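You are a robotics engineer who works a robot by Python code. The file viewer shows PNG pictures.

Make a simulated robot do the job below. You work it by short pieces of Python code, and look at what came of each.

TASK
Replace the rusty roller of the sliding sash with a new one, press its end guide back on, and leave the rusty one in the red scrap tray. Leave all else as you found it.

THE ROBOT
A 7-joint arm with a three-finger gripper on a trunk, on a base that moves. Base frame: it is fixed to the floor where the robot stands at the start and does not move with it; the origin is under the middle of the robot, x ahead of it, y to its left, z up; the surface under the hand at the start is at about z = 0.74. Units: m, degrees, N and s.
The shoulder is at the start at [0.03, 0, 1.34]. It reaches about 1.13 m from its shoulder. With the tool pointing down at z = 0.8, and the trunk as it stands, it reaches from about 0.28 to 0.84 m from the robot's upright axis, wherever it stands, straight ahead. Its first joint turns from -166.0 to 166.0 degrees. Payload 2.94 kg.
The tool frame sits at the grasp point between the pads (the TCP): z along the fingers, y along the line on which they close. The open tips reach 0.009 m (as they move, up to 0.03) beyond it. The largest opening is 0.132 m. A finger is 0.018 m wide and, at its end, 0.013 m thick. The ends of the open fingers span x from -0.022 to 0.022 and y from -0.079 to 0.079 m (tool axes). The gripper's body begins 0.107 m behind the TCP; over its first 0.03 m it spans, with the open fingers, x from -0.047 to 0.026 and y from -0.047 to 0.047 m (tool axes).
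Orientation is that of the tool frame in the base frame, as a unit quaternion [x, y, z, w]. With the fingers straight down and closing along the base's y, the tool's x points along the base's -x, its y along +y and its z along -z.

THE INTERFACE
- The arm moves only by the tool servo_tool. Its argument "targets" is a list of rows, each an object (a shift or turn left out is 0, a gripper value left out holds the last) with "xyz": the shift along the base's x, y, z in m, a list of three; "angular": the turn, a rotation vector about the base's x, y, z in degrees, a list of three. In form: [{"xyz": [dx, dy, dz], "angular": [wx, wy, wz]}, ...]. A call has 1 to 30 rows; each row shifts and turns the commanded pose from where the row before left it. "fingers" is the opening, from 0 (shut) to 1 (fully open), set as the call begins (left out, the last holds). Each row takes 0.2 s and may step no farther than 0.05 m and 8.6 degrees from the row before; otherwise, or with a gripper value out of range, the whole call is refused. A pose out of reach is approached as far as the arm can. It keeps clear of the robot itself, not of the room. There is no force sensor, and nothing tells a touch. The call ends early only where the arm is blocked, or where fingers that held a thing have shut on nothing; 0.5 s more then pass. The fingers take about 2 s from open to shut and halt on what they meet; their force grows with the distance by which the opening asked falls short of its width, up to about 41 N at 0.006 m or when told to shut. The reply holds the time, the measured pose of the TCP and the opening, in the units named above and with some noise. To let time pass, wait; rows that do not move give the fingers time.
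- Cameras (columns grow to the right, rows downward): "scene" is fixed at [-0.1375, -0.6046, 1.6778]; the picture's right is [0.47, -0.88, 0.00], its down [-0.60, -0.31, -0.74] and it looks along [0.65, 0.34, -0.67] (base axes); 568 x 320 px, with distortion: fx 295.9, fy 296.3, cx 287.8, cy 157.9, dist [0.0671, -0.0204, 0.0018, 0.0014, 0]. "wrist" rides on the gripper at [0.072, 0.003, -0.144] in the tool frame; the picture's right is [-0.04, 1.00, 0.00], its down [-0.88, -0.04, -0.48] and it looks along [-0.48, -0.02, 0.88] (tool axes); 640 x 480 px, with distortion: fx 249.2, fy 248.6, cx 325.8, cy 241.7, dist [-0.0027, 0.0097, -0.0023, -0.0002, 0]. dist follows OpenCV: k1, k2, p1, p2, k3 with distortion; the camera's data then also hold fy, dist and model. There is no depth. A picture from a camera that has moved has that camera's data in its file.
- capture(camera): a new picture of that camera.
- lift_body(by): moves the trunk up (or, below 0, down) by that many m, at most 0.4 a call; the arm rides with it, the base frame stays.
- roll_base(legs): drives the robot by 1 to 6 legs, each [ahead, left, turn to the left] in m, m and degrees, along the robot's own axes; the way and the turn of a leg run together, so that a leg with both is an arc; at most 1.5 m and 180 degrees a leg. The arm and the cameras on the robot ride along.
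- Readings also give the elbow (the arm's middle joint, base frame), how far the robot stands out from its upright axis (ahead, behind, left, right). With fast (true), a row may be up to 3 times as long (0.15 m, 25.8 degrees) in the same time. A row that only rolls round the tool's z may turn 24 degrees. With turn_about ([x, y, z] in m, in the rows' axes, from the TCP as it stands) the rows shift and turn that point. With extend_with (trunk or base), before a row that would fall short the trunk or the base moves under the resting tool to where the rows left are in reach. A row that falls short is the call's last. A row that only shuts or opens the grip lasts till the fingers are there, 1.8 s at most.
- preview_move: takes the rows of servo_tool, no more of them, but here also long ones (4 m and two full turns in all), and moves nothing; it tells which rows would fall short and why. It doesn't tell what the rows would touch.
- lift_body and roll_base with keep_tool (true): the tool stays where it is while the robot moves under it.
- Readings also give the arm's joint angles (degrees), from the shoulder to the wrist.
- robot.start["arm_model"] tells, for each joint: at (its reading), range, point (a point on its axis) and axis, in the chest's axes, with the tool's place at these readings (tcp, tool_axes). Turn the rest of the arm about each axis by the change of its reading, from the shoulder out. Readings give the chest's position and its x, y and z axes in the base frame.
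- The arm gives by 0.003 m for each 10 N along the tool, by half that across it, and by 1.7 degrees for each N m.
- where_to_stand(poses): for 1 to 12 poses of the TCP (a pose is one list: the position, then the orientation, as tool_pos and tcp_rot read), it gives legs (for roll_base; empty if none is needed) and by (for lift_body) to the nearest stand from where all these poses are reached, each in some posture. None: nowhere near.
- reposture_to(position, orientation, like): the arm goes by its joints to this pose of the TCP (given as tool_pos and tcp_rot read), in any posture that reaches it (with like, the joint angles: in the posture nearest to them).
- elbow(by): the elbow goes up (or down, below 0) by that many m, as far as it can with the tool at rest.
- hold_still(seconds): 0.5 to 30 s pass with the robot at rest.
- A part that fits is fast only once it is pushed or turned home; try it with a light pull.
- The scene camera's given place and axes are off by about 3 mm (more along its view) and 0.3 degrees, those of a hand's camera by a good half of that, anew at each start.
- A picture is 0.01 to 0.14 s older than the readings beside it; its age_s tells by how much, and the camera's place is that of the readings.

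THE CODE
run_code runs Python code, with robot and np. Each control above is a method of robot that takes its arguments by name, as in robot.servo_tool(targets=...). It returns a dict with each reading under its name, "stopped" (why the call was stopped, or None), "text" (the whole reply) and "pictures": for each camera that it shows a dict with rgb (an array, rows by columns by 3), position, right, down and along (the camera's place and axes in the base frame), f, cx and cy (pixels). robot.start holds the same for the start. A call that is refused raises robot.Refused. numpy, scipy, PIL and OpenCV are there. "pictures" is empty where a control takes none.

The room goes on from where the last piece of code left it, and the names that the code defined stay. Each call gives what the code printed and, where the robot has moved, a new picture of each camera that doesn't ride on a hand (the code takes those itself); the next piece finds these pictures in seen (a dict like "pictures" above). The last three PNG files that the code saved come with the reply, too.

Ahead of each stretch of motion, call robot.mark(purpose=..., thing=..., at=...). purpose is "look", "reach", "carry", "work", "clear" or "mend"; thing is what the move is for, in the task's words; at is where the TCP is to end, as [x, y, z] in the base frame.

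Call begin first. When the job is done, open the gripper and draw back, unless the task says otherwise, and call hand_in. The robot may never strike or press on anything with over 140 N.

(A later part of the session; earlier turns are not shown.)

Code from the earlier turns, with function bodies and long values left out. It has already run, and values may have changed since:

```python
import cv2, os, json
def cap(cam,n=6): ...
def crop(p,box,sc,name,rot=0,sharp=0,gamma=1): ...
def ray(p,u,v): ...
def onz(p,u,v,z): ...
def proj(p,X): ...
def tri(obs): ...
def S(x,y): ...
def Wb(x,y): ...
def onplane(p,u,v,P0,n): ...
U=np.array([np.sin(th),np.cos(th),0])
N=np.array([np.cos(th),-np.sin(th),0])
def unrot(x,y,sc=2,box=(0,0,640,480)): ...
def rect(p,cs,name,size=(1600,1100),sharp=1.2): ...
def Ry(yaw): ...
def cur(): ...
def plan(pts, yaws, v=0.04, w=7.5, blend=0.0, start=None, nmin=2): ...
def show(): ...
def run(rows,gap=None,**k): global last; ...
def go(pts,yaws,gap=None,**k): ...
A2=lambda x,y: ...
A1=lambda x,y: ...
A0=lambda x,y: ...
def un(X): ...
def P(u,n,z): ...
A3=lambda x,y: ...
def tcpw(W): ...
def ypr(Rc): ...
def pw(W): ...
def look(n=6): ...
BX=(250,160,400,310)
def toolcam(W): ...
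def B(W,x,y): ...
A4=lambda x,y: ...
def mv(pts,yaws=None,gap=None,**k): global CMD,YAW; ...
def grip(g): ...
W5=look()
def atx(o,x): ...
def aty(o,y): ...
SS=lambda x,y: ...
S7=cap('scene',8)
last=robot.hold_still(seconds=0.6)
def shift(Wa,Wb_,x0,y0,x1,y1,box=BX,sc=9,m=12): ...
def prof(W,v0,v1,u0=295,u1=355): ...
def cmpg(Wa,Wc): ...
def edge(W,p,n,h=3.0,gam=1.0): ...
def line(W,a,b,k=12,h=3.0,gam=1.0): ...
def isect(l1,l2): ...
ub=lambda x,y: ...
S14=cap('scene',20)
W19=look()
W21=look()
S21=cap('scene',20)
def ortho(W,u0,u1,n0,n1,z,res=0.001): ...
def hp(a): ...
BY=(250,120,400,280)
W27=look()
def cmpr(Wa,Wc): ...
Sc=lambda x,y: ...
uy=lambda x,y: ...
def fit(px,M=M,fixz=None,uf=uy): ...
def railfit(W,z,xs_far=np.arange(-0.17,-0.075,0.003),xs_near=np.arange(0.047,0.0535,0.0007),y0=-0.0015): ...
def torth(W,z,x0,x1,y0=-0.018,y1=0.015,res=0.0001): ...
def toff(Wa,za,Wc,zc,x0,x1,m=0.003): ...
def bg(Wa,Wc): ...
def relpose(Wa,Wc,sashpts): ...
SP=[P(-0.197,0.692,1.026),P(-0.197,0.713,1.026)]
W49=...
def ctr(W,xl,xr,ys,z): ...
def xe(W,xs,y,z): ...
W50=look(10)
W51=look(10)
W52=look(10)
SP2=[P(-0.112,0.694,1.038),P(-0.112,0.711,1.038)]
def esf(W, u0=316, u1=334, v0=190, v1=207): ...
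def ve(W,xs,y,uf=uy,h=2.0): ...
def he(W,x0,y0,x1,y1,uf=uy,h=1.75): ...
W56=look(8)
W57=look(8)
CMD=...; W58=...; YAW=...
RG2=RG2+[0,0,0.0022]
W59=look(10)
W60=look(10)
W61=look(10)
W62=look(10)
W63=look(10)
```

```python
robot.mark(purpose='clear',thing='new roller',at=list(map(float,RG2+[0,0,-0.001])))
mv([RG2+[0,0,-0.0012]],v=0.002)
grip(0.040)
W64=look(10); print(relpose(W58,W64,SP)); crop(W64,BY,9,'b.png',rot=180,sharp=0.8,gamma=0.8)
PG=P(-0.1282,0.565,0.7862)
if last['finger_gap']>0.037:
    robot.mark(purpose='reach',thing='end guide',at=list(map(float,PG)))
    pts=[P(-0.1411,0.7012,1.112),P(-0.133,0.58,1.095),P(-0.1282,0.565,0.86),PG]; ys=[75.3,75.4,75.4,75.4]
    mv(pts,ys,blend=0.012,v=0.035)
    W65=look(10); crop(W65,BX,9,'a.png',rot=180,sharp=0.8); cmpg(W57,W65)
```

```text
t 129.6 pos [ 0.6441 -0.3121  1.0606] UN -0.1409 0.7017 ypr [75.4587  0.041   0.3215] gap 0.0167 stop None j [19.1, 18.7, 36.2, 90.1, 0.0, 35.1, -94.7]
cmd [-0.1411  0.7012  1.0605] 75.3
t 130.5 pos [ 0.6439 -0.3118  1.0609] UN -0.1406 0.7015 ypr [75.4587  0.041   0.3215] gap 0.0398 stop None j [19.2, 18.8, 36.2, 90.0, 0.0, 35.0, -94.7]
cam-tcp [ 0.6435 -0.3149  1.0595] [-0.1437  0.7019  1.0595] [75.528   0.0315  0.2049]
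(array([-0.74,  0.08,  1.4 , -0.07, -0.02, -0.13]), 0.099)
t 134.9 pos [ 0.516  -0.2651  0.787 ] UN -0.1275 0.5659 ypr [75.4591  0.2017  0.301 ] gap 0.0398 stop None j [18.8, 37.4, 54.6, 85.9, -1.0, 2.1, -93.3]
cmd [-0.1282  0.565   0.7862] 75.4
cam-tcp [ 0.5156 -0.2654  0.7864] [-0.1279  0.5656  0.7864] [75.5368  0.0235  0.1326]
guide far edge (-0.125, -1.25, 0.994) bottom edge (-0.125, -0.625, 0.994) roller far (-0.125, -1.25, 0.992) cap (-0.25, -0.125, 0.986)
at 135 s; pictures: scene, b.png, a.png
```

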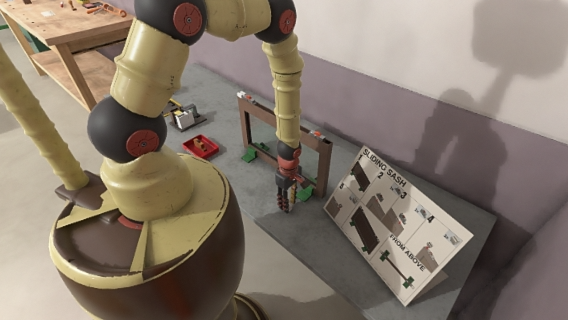

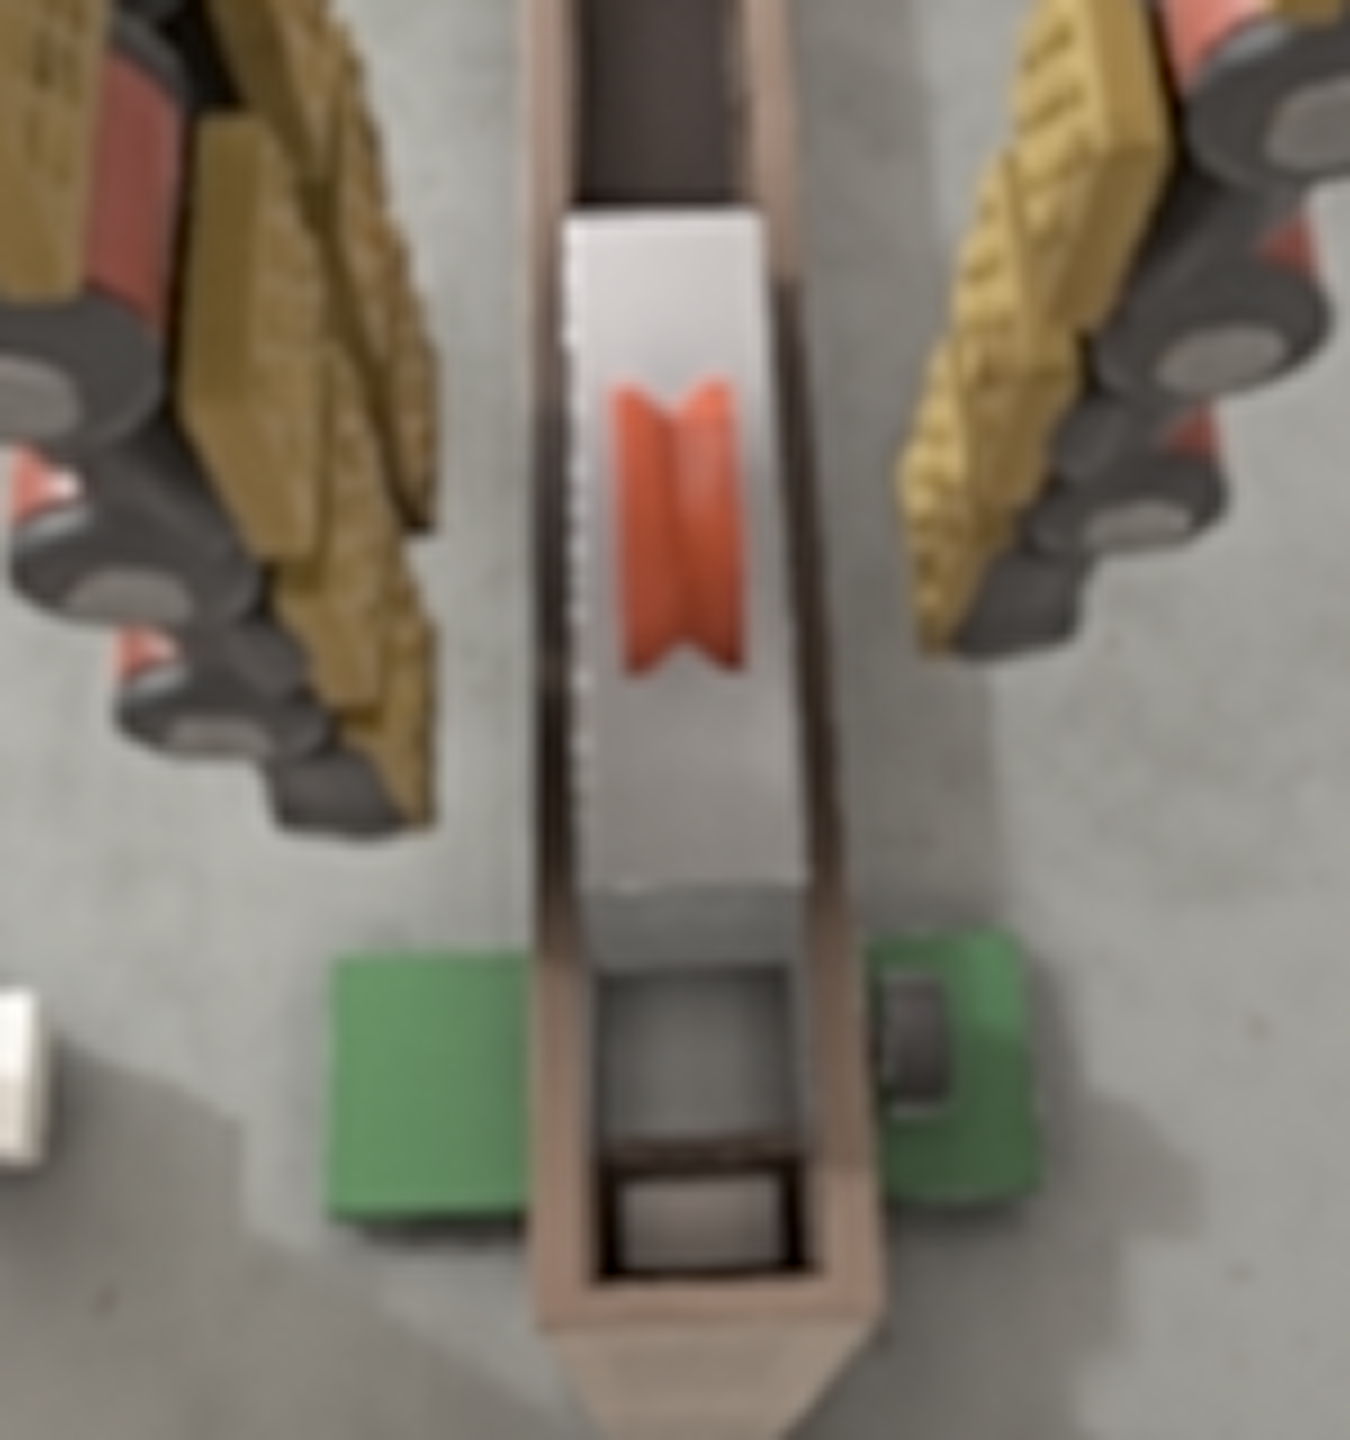

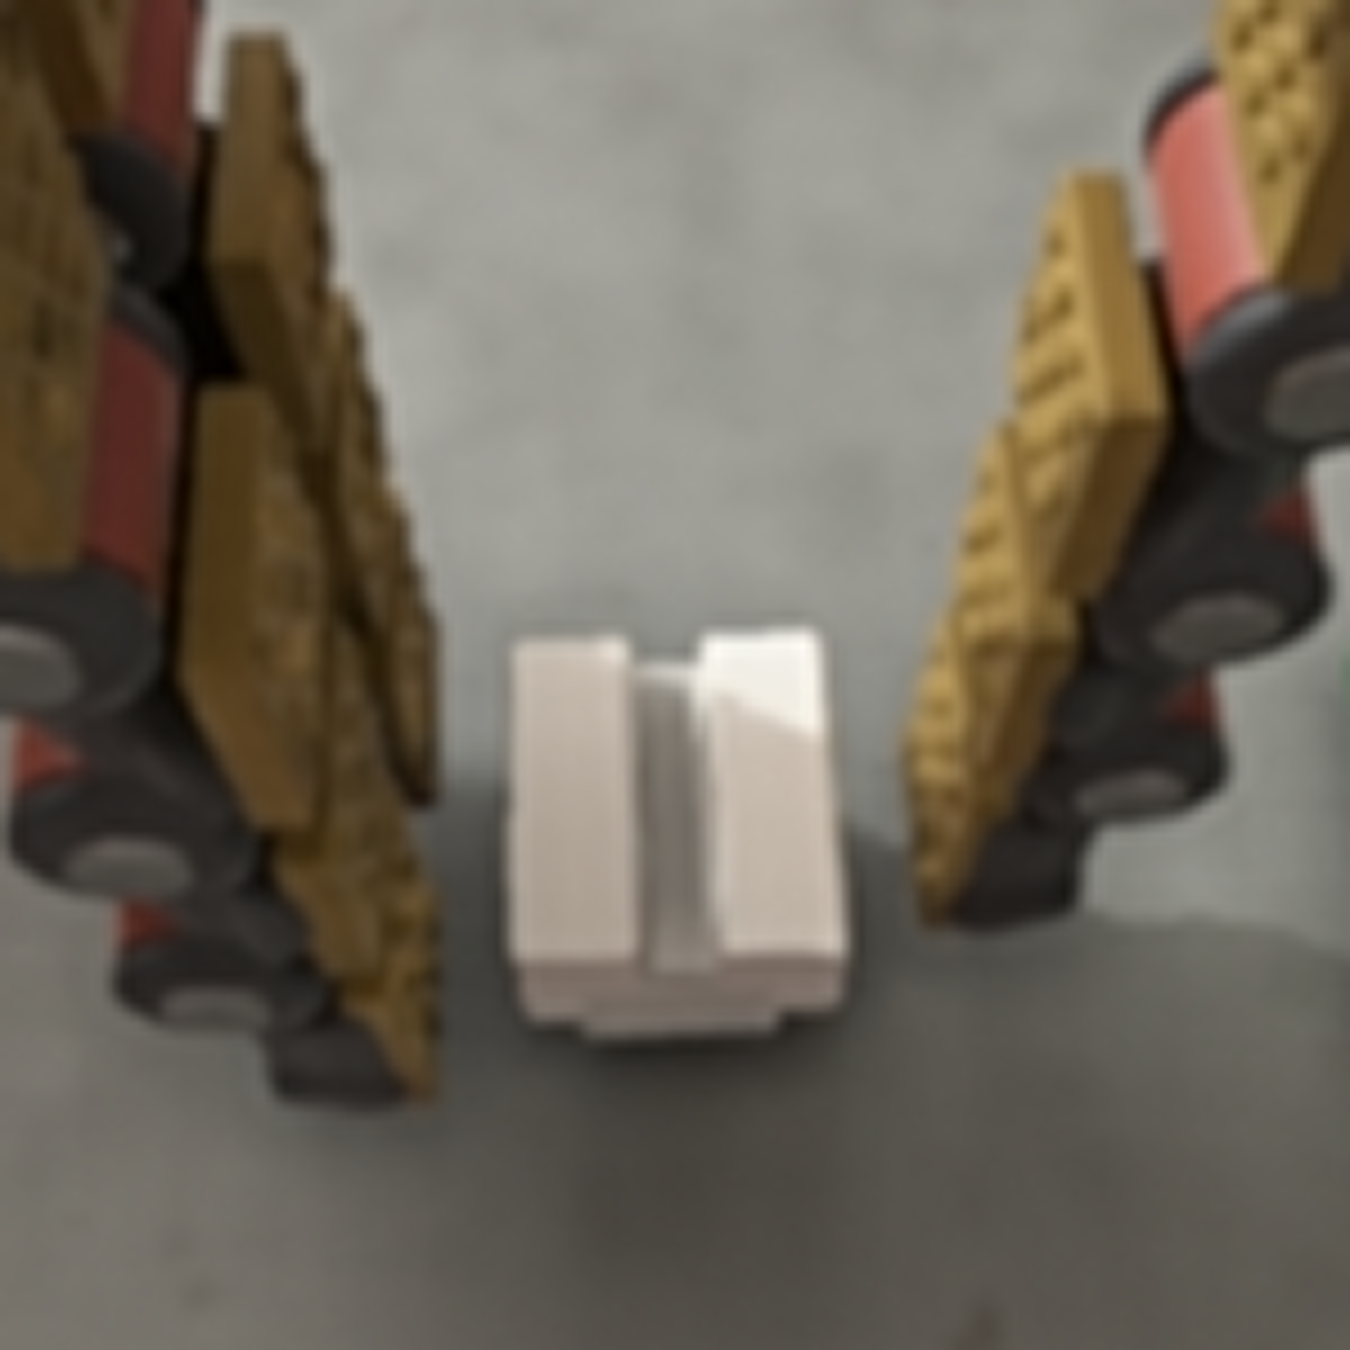

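```python
grip(0)
W66=look(10); cmpg(W56,W66)
GI=P(-0.1853,0.7010,1.0615)
if 0.0245<last['finger_gap']<0.027:
    robot.mark(purpose='carry',thing='end guide',at=list(map(float,GI)))
    pts=[P(-0.1282,0.565,0.85),P(-0.16,0.595,1.107),P(-0.1853,0.7010,1.120),GI+[0,0,0.029]]
    r1,X=plan(pts,[75.4,75.35,75.35,75.35],start=(CMD,Ry(YAW)),blend=0.015,v=0.04)
    r2,_=plan([GI+[0,0,0.027]],[75.35],start=(pts[-1],Ry(75.35)),v=0.004)
    run(r1+r2); CMD=GI+[0,0,0.027]; YAW=75.35
    W67=look(10); crop(W67,BX,9,'a.png',rot=180,sharp=0.8); cmpg(W49,W67); print(relpose(W21,W67,SP),relpose(W49,W67,SP),relpose(W50,W67,SP))
```

```text
t 136.0 pos [ 0.5163 -0.2654  0.7868] UN -0.1277 0.5663 ypr [75.459   0.1316  0.3916] gap 0.026 stop None j [18.8, 37.5, 54.6, 85.7, -1.4, 2.2, -92.9]
cam-tcp [ 0.5158 -0.2657  0.7861] [-0.1281  0.5659  0.7861] [75.5371  0.0363  0.2027]
guide far edge (-0.125, -0.875, 0.985) bottom edge (-0.25, -0.5, 0.975) roller far (1.0, -1.25, 0.993) cap (0.25, 0.0, 0.998)
t 140.4 pos [ 0.6328 -0.3544  1.0883] UN -0.1847 0.7014 ypr [75.4585 -0.0701  0.0906] gap 0.026 stop None j [23.7, 17.0, 34.9, 90.2, 0.0, 37.8, -99.2]
cam-tcp [ 0.6331 -0.3561  1.089 ] [-0.1862  0.7021  1.089 ] [75.4818  0.0103  0.007 ]
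guide far edge (-1.0, -0.5, 0.958) bottom edge (-0.375, -0.5, 0.985) roller far (-1.375, 0.0, 0.989) cap (0.0, 0.0, 1.0)
(array([-0.01, -0.49, -2.36, -0.06, -0.16, -0.06]), 0.063) (array([ 0.67, -1.14, -2.71, -0.03, -0.14, -0.12]), 0.046) (array([-0.38,  0.26,  2.18, -0.01, -0.15, -0.01]), 0.072)
at 140 s; pictures: scene, a.png
```

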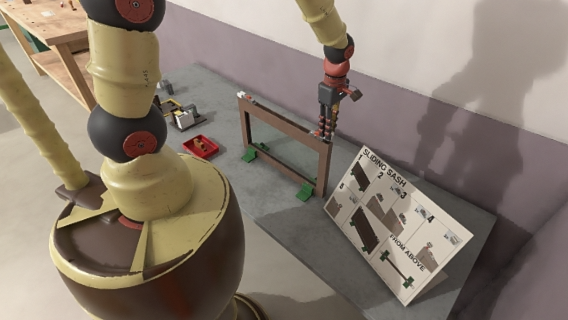

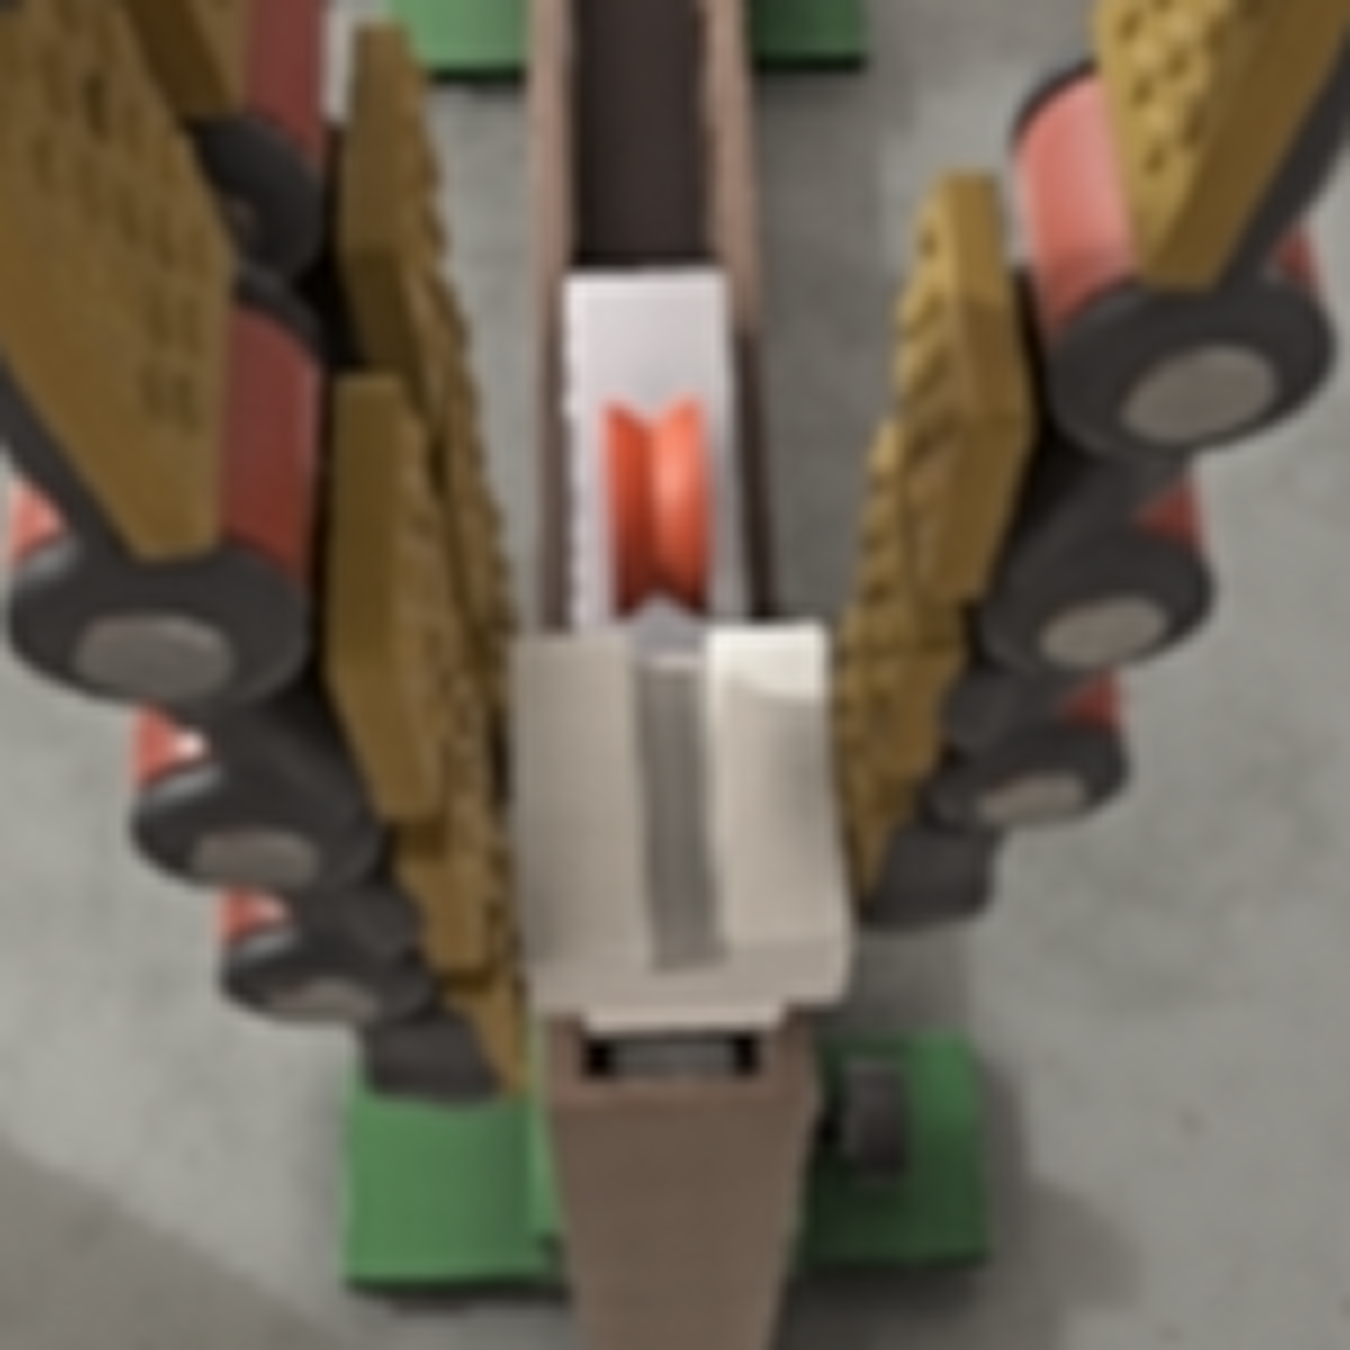

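```python
GI=GI-0.0002*N
mv([GI+[0,0,0.0165]],v=0.0025)
W68=look(10); crop(W68,BX,9,'a.png',rot=180,sharp=0.8); print(relpose(W51,W68,SP),last['chest axes']); cmpg(W67,W68)
print('sash',ctr(W68,545,830,[1035,1045,1055],0.051),'outer x',xe(W68,range(600,790,15),1067,0.051),'roller',ctr(W68,571,735,[220,230,240],0.039))
```

```text
t 141.9 pos [ 0.6318 -0.3558  1.0774] UN -0.1863 0.7008 ypr [75.4585 -0.0701  0.0906] gap 0.026 stop None j [23.7, 17.8, 35.3, 89.9, 0.0, 36.9, -99.3]
cmd [-0.1853  0.7008  1.078 ] 75.35
cam-tcp [ 0.6319 -0.3566  1.0776] [-0.187   0.7011  1.0776] [75.532  -0.0306 -0.0748]
(array([-0.07, -0.3 ,  1.56, -0.09, -0.25, -0.09]), 0.064) [[1.0, -0.0007, -0.0046], [0.0007, 1.0, 0.0009], [0.0046, -0.0009, 1.0]]
guide far edge (-1.0, 0.5, 0.737) bottom edge (0.125, 0.0, 0.979) roller far (-0.5, 7.75, 0.977) cap (0.0, 0.0, 0.999)
sash [-1.89 25.06] outer x 13.09 roller [-2.06 16.66]
at 142 s; pictures: scene, a.png
```

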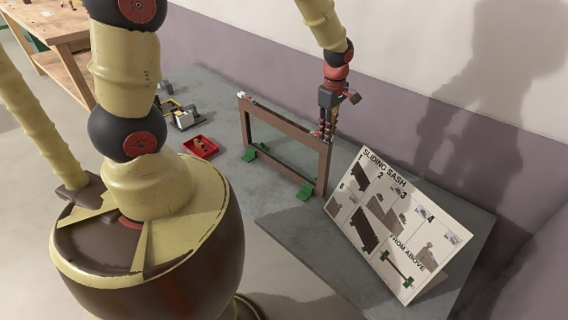

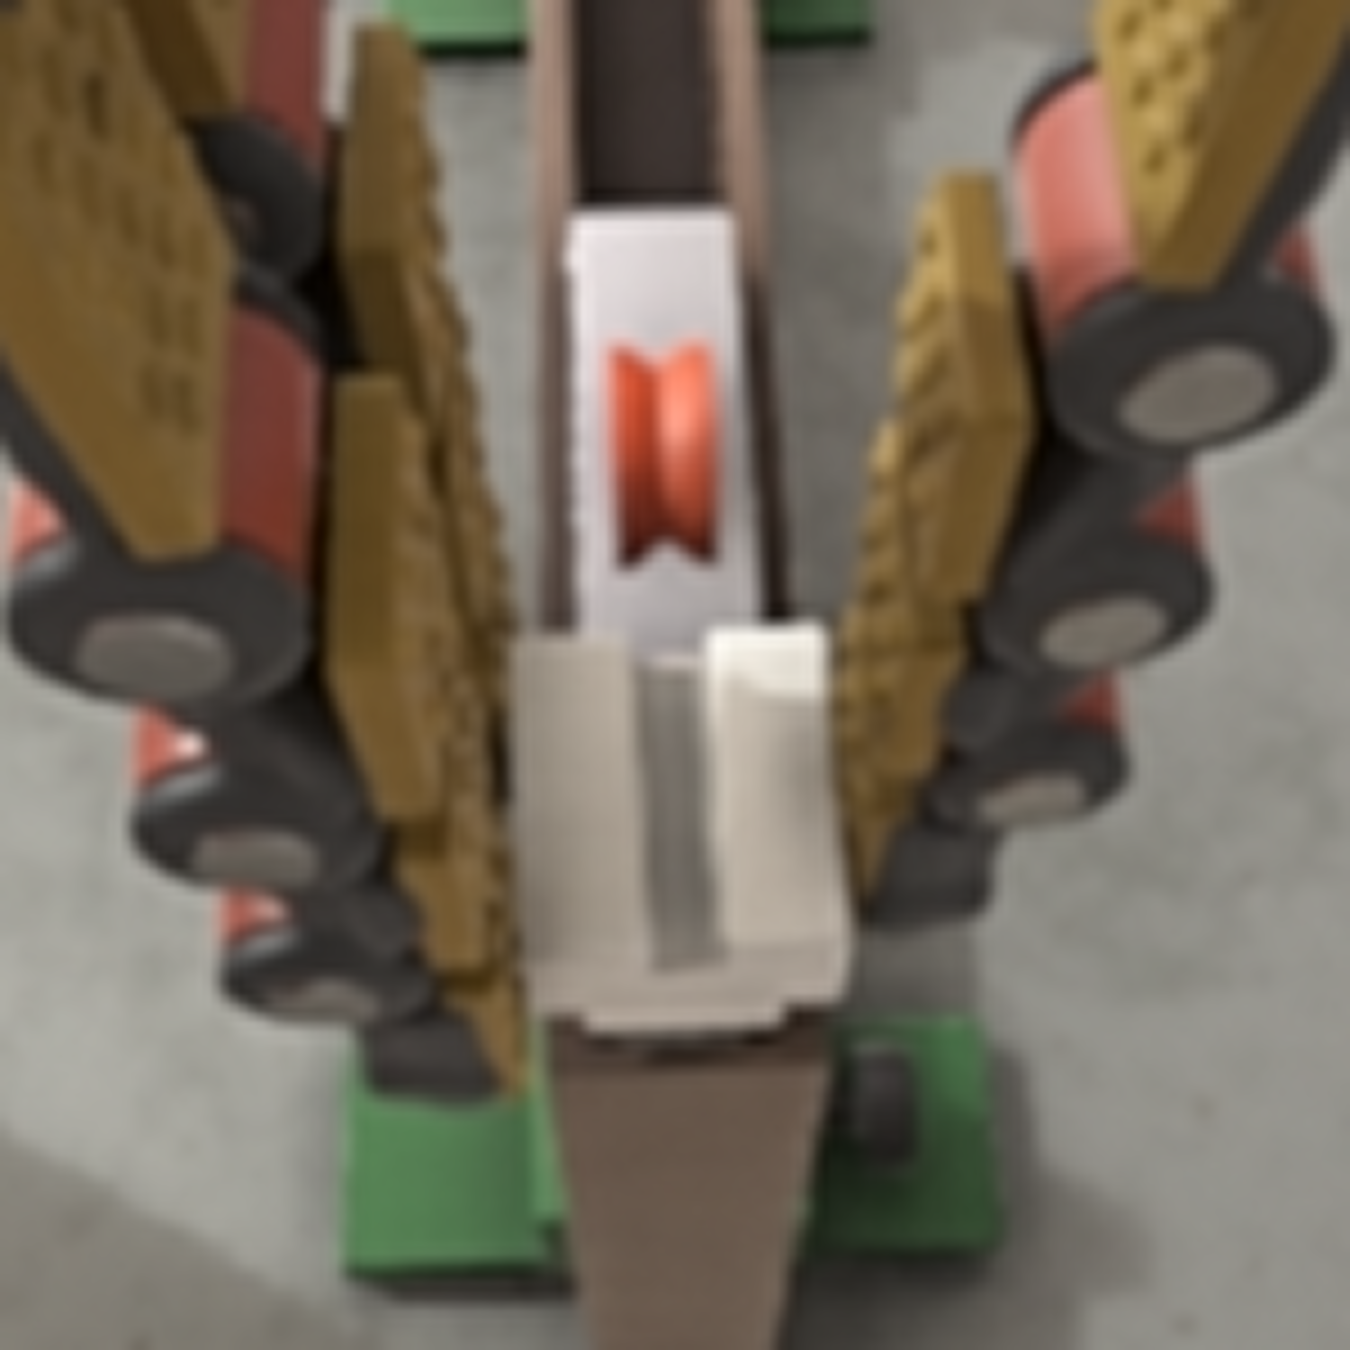

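```python
GI=GI+0.00025*N+0.0002*U
mv([GI+[0,0,0.0155],GI+[0,0,0.008]],v=0.002)
W69=look(8); print(last['chest axes'],relpose(W52,W69,[]))
if last['tool_pos'][2]<CMD[2]+0.002 and last['chest axes'][2][0]>0.0042:
    robot.mark(purpose='work',thing='end guide',at=list(map(float,GI)))
    rows,X=plan([GI+[0,0,-0.013]],[YAW],start=(CMD,Ry(YAW)),v=0.0025); run(rows+[dict(xyz=[0,0,0])]*2); CMD=GI+[0,0,-0.013]
W70=look(10); crop(W70,BX,9,'a.png',rot=180,sharp=0.8); print(last['chest axes'],relpose(W5,W70,[]),relpose(W19,W70,[])); cmpg(W69,W70); cmpg(W19,W70)
```

```text
t 143.5 pos [ 0.6318 -0.3551  1.0707] UN -0.1856 0.7006 ypr [75.4585 -0.0701  0.0906] gap 0.026 stop None j [23.6, 18.4, 35.7, 89.7, 0.0, 36.0, -99.2]
cmd [-0.1851  0.701   1.0695] 75.35
cam-tcp [ 0.6327 -0.3557  1.0693] [-0.186   0.7016  1.0693] [75.5512 -0.0116 -0.0414]
[[1.0, -0.0007, -0.0045], [0.0007, 1.0, 0.0009], [0.0045, -0.0009, 1.0]] (array([ 0.32, -0.86,  0.7 , -0.04, -0.28, -0.02]), 0.033)
t 146.2 pos [ 0.6325 -0.3538  1.0595] UN -0.1842 0.7009 ypr [75.4587  0.041   0.3215] gap 0.026 stop None j [23.5, 20.2, 35.8, 88.4, -0.4, 35.9, -98.7]
cam-tcp [ 0.6332 -0.356   1.0599] [-0.1861  0.7022  1.0599] [75.4719  0.1965  0.2278]
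[[1.0, -0.0007, -0.0008], [0.0007, 1.0, -0.0001], [0.0008, 0.0001, 1.0]] (array([ 0.87, -0.07,  0.97, -0.28,  0.06, -0.23]), 0.049) (array([ 0.38, -0.3 ,  0.  , -0.25,  0.06, -0.19]), 0.055)
guide far edge (-0.5, 0.0, 0.94) bottom edge (-0.125, 1.0, 0.925) roller far (0.875, 18.0, 0.991) cap (0.0, 0.0, 1.0)
guide far edge (-0.75, -0.5, 0.601) bottom edge (0.0, -0.125, 0.998) roller far (-0.5, 0.875, 0.829) cap (-0.125, 0.0, 0.999)
at 146 s; pictures: scene, a.png
```

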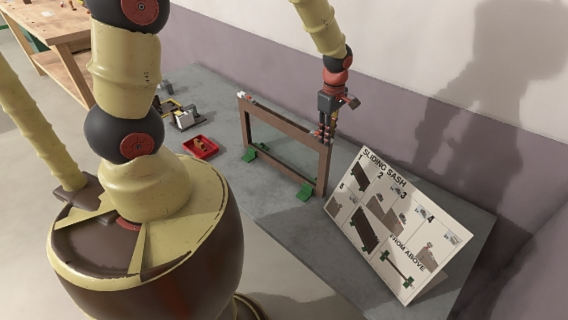

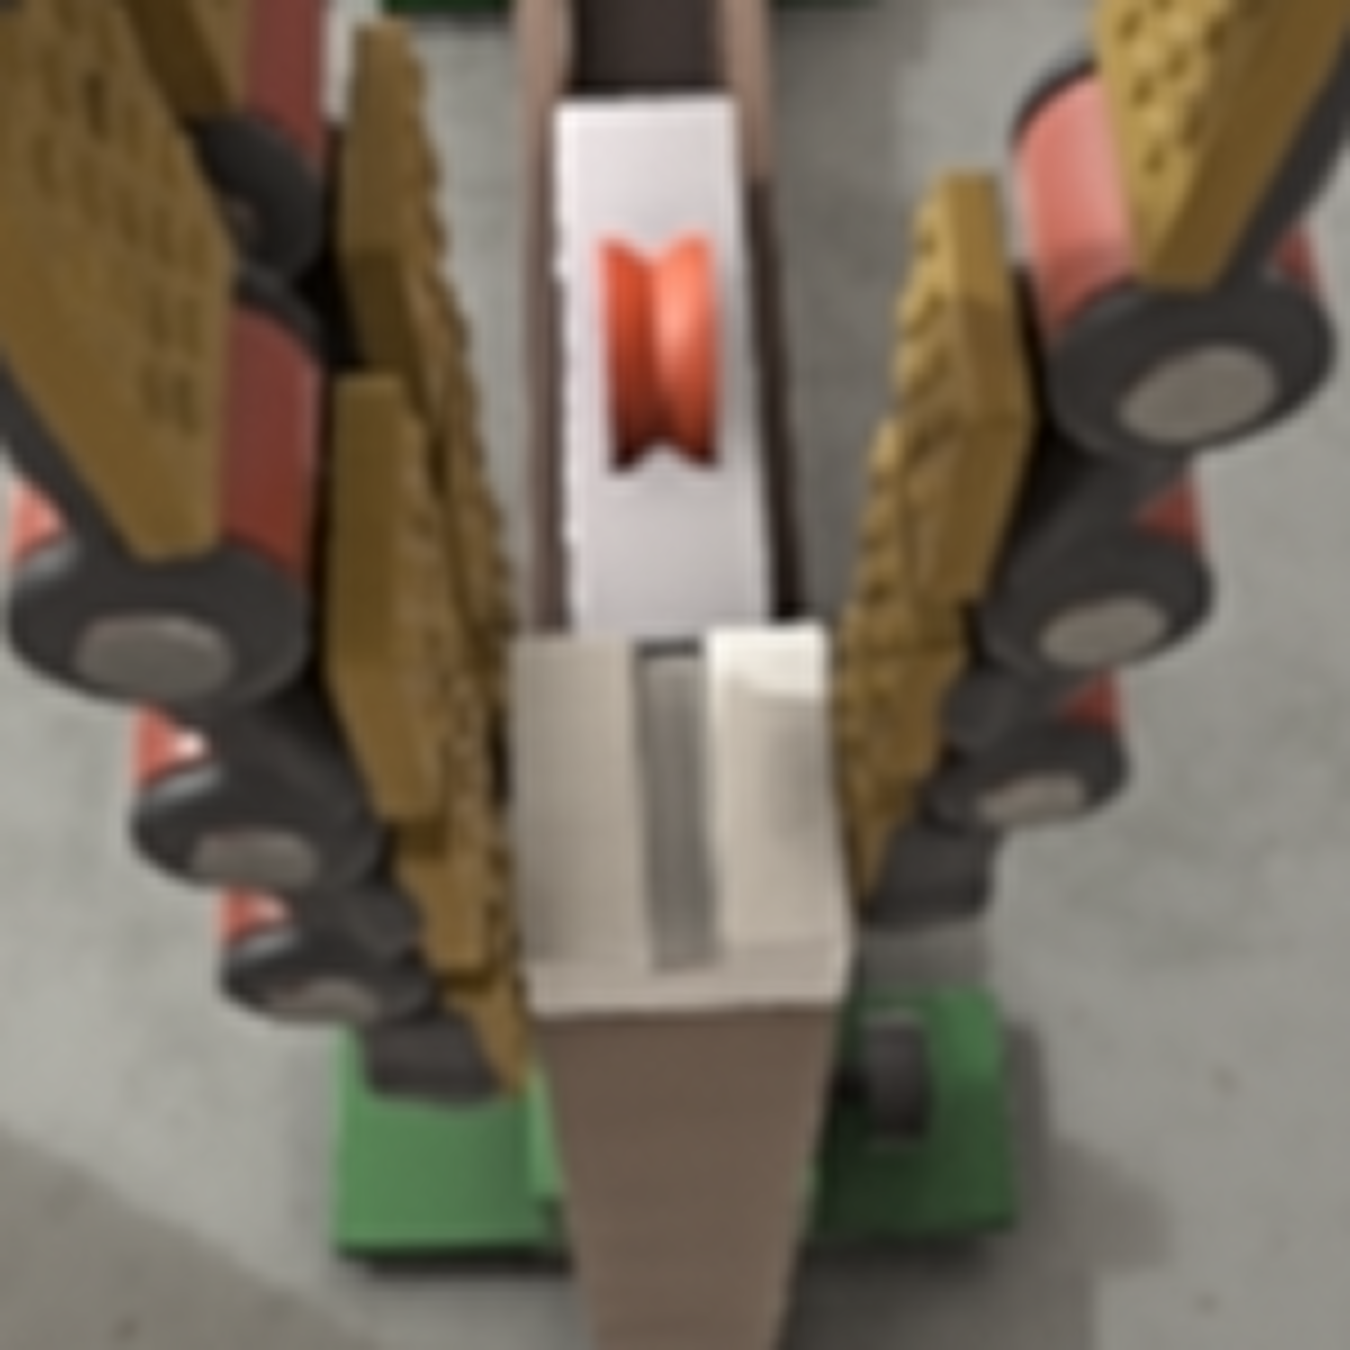

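```python
def gz(z): q=GI.copy(); q[2]=z; return q
print('seat equiv',1.0695+relpose(W69,W70,[])[0][2]/1000)
mv([gz(1.0592)],v=0.003)
W71=look(10); print(last['chest axes'],relpose(W70,W71,SP2))
mv([gz(1.0614)],v=0.001)
W72=look(10); print(last['chest axes'],relpose(W70,W72,SP2)); cmpg(W70,W72)
```

```text
seat equiv 1.0603399999999998
t 147.5 pos [ 0.6326 -0.3539  1.0595] UN -0.1842 0.7011 ypr [75.4591  0.2017  0.301 ] gap 0.026 stop None j [23.5, 19.8, 35.8, 88.8, -0.3, 35.8, -98.8]
cmd [-0.1851  0.701   1.0592] 75.35
cam-tcp [ 0.6332 -0.3561  1.06  ] [-0.1862  0.7022  1.06  ] [75.4893  0.1679  0.3133]
[[1.0, -0.0006, -0.0029], [0.0006, 1.0, 0.0007], [0.0029, -0.0007, 1.0]] (array([-0.03,  0.12,  0.01,  0.05,  0.09,  0.02]), 0.024)
t 148.6 pos [ 0.6325 -0.3539  1.0595] UN -0.1843 0.701 ypr [75.6198  0.2014  0.3013] gap 0.026 stop None j [23.6, 19.4, 35.9, 89.1, -0.2, 35.6, -99.0]
cmd [-0.1851  0.701   1.0614] 75.35
cam-tcp [ 0.6331 -0.356   1.0599] [-0.1862  0.7021  1.0599] [75.5003  0.1228  0.2318]
[[1.0, -0.0007, -0.0042], [0.0007, 1.0, 0.0009], [0.0042, -0.0009, 1.0]] (array([-0.11,  0.09,  0.  ,  0.09,  0.02,  0.04]), 0.024)
guide far edge (0.0, 0.0, 0.999) bottom edge (0.0, 0.0, 0.999) roller far (0.0, 0.0, 1.0) cap (0.0, 0.0, 1.0)
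at 149 s; pictures: scene
```

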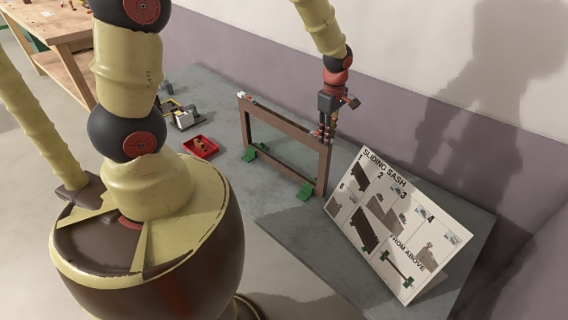

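```python
run([dict(xyz=[0,0,0])]*2)
W73=look(10); print(last['chest axes'],last['chest position'],relpose(W70,W73,SP2)); cmpg(W70,W73)
```

```text
t 149.1 pos [ 0.6325 -0.3539  1.0595] UN -0.1843 0.701 ypr [75.6198  0.2014  0.3013] gap 0.026 stop None j [23.6, 19.4, 36.0, 89.2, -0.2, 35.5, -99.0]
cam-tcp [ 0.6332 -0.356   1.0599] [-0.1861  0.7022  1.0599] [75.5022  0.1173  0.2066]
[[1.0, -0.0007, -0.0042], [0.0007, 1.0, 0.0009], [0.0042, -0.0009, 1.0]] [0.0957, -0.1316, 1.3394] (array([-0.15,  0.09, -0.01,  0.1 ,  0.01,  0.05]), 0.035)
guide far edge (0.0, 0.0, 0.999) bottom edge (0.125, 0.0, 0.999) roller far (0.0, 0.0, 0.999) cap (0.0, 0.0, 1.0)
at 149 s; pictures: scene
```

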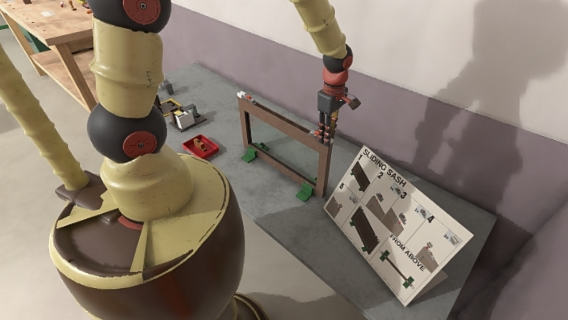

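```python
Sa=cap('scene',12)
def sflow(Sa,Sb):
    g=lambda W:np.clip(cv2.resize(W['rgb'].mean(2).astype(np.float32),None,fx=3,fy=3,interpolation=cv2.INTER_CUBIC),0,255).astype(np.uint8)
    a,b=g(Sa),g(Sb); m=np.zeros_like(a); m[185*3:270*3,55*3:160*3]=255
    p0=cv2.goodFeaturesToTrack(a,30,0.05,15,mask=m,blockSize=9); p1,_,_=cv2.calcOpticalFlowPyrLK(a,b,p0,None,winSize=(31,31),maxLevel=2)
    return np.round(np.median((p1-p0)[:,0],0)/3,2)
print('vs free S21',sflow(S21,Sa),'S7',sflow(S7,Sa),'| 10mm pull',sflow(S7,S14))
mv([gz(1.0619)],v=0.001)
W74=look(10); Sb=cap('scene',12); print(last['chest axes'],relpose(W70,W74,SP2),sflow(Sa,Sb),sflow(S21,Sb))
```

```text
vs free S21 [-0.16  0.15] S7 [-0.19  0.18] | 10mm pull [ 1.63 -0.7 ]
t 149.6 pos [ 0.6325 -0.3539  1.0595] UN -0.1843 0.701 ypr [75.6198  0.2014  0.3013] gap 0.026 stop None j [23.6, 19.4, 36.0, 89.2, -0.2, 35.5, -99.0]
cmd [-0.1851  0.701   1.0619] 75.35
cam-tcp [ 0.6331 -0.3561  1.0599] [-0.1862  0.7021  1.0599] [75.5058  0.115   0.2309]
[[1.0, -0.0007, -0.0045], [0.0007, 1.0, 0.001], [0.0045, -0.001, 1.0]] (array([-0.11,  0.11, -0.02,  0.09,  0.02,  0.04]), 0.027) [ 0.11 -0.04] [-0.04  0.1 ]
at 150 s; pictures: scene
```

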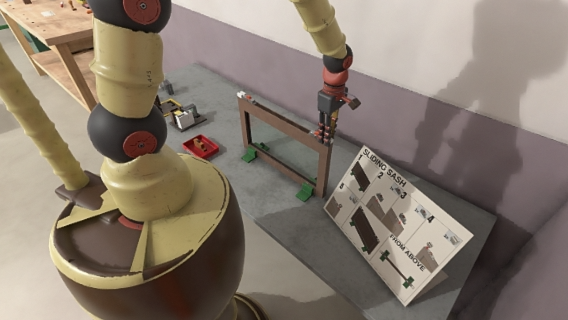

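```python
mv([gz(1.0624)],v=0.001)
W75=look(10); Sb=cap('scene',12); print(last['chest axes'],relpose(W70,W75,SP2),sflow(Sa,Sb),sflow(S21,Sb))
```

```text
t 150.3 pos [ 0.6324 -0.3538  1.0595] UN -0.1842 0.7008 ypr [75.6198  0.2014  0.3013] gap 0.026 stop None j [23.6, 19.3, 36.0, 89.3, -0.2, 35.4, -99.0]
cmd [-0.1851  0.701   1.0624] 75.35
cam-tcp [ 0.6332 -0.356   1.06  ] [-0.1861  0.7021  1.06  ] [75.4893  0.1463  0.1729]
[[1.0, -0.0007, -0.0046], [0.0007, 1.0, 0.0011], [0.0046, -0.0011, 1.0]] (array([-0.13,  0.08, -0.01,  0.1 ,  0.  ,  0.04]), 0.032) [ 0.13 -0.08] [-0.02  0.05]
at 150 s; pictures: scene
```

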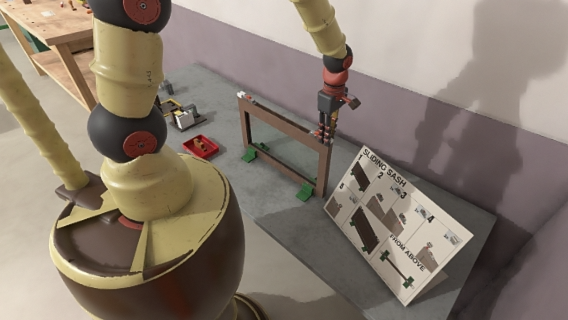

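```python
mv([gz(1.0623)+0.0006*N],v=0.001)
W76=look(10); Sc_=cap('scene',12); print(last['chest axes'],relpose(W75,W76,SP2),sflow(Sb,Sc_)); cmpg(W75,W76)
print('wheel',shift(W75,W76,570,200,760,500,m=3))
```

```text
t 150.8 pos [ 0.6324 -0.3539  1.0595] UN -0.1843 0.7009 ypr [75.6198  0.2014  0.3013] gap 0.026 stop None j [23.6, 19.3, 36.0, 89.3, -0.2, 35.4, -99.0]
cmd [-0.1851  0.7016  1.0623] 75.35
cam-tcp [ 0.6332 -0.356   1.06  ] [-0.1861  0.7021  1.06  ] [75.5036  0.1112  0.1756]
[[1.0, -0.0007, -0.0047], [0.0007, 1.0, 0.0012], [0.0047, -0.0012, 1.0]] (array([-0.03, -0.05,  0.02, -0.03, -0.03,  0.01]), 0.03) [ 0.33 -0.07]
guide far edge (0.0, 0.0, 1.0) bottom edge (0.0, 0.0, 0.999) roller far (0.0, 0.0, 1.0) cap (0.0, 0.0, 1.0)
wheel (0.0, 0.0, 1.0)
at 151 s; pictures: scene
```

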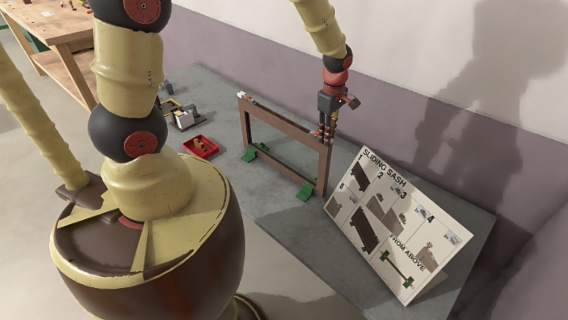

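```python
robot.mark(purpose='clear',thing='end guide',at=[float(x) for x in P(-0.2,0.58,1.2)])
r=mv([gz(1.0603)],v=0.002)
W=look(10); W77=W
print(relpose(W70,W,SP2))
print(CMD, YAW)
crop(W,BX,9,'a.png',rot=180,sharp=0.8)
```

```text
t 151.7 pos [ 0.6325 -0.3539  1.0595] UN -0.1843 0.701 ypr [75.6198  0.2014  0.3013] gap 0.026 stop None j [23.6, 19.4, 36.0, 89.1, -0.1, 35.5, -99.0]
cmd [-0.1851  0.701   1.0603] 75.35
cam-tcp [ 0.6331 -0.3561  1.06  ] [-0.1862  0.7021  1.06  ] [75.502   0.0994  0.1958]
(array([-0.14,  0.1 , -0.  ,  0.11, -0.  ,  0.05]), 0.042)
[ 0.6324 -0.3547  1.0603] 75.35
at 152 s; pictures: scene, a.png
```

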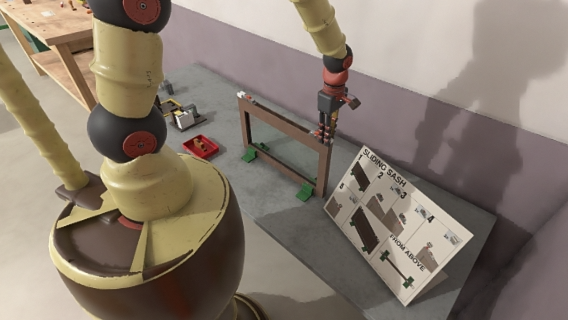

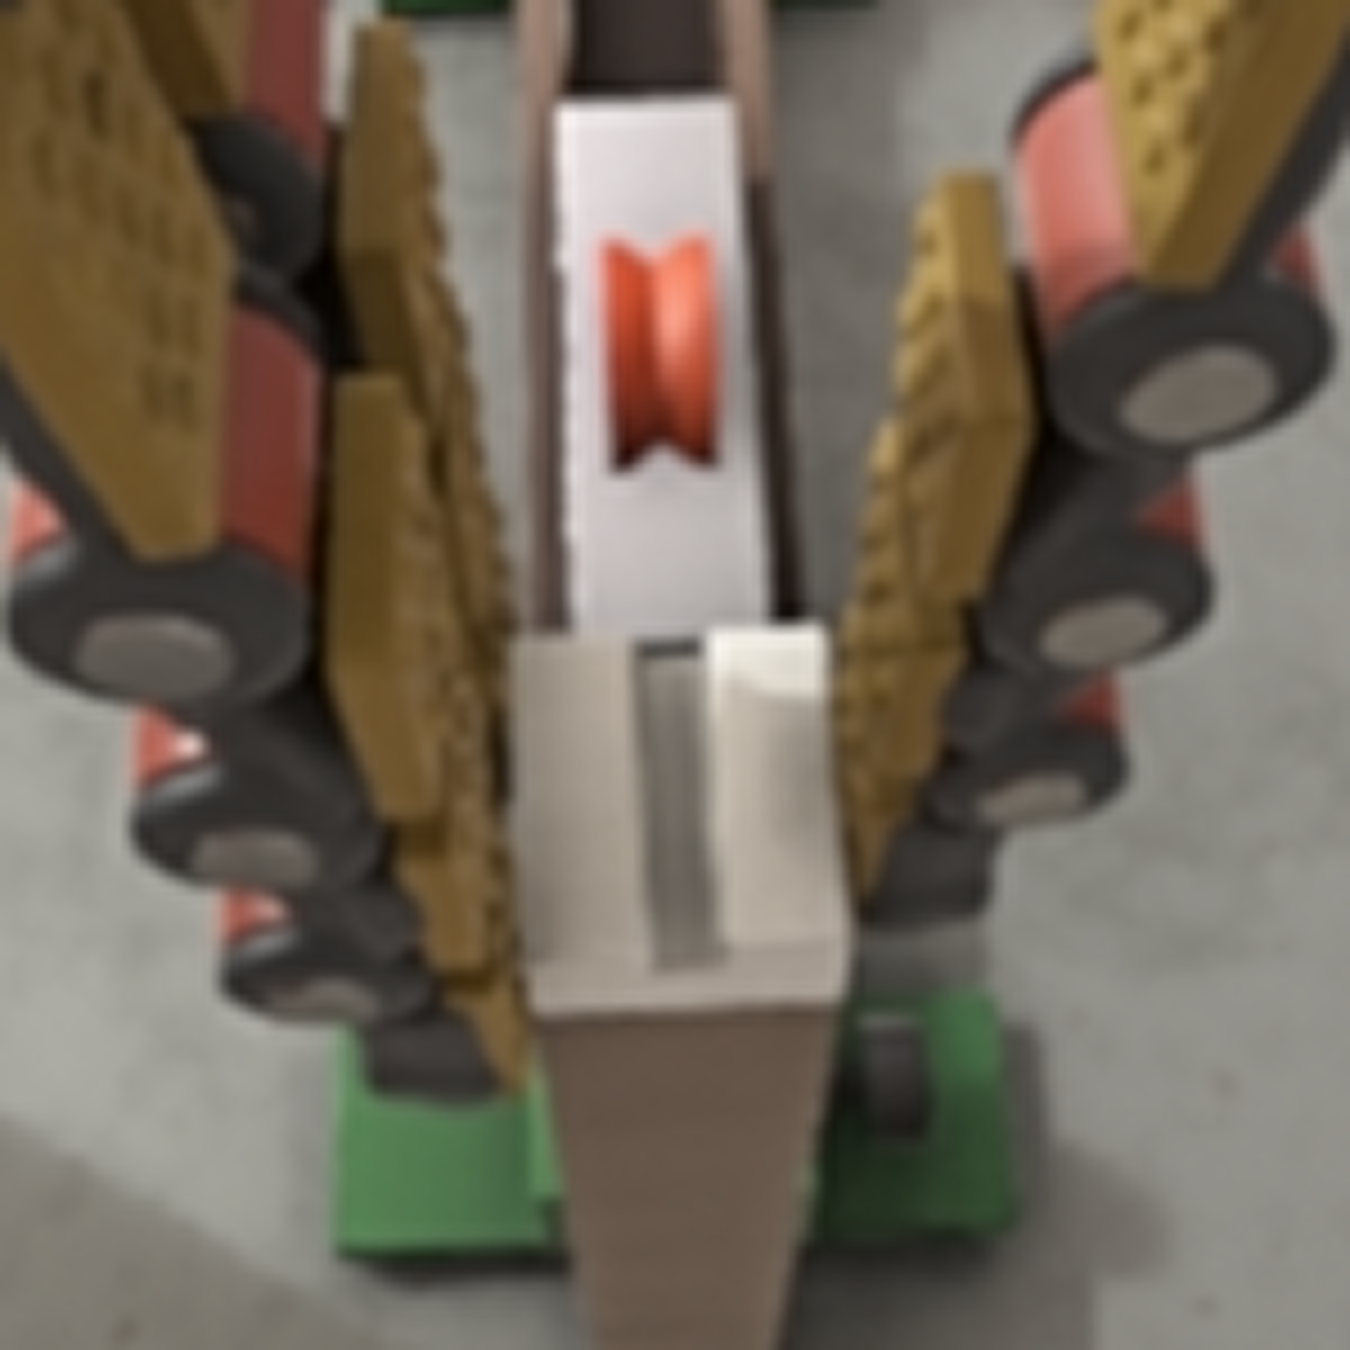

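```python
grip(0.048)
W=look(10); W78=W
print(relpose(W70,W,SP2))
crop(W,BX,9,'a.png',rot=180,sharp=0.8)
```

```text
t 152.9 pos [ 0.6324 -0.3535  1.0593] UN -0.1839 0.7008 ypr [75.4586 -0.2514 -0.0496] gap 0.0481 stop None j [23.8, 19.2, 36.1, 89.4, 0.6, 35.1, -99.8]
cam-tcp [ 0.6339 -0.3549  1.0604] [-0.1848  0.7026  1.0604] [75.4375 -0.334  -0.1407]
(array([ 0.31, -0.09, -0.31,  0.35, -0.42, -0.  ]), 0.063)
at 153 s; pictures: scene, a.png
```

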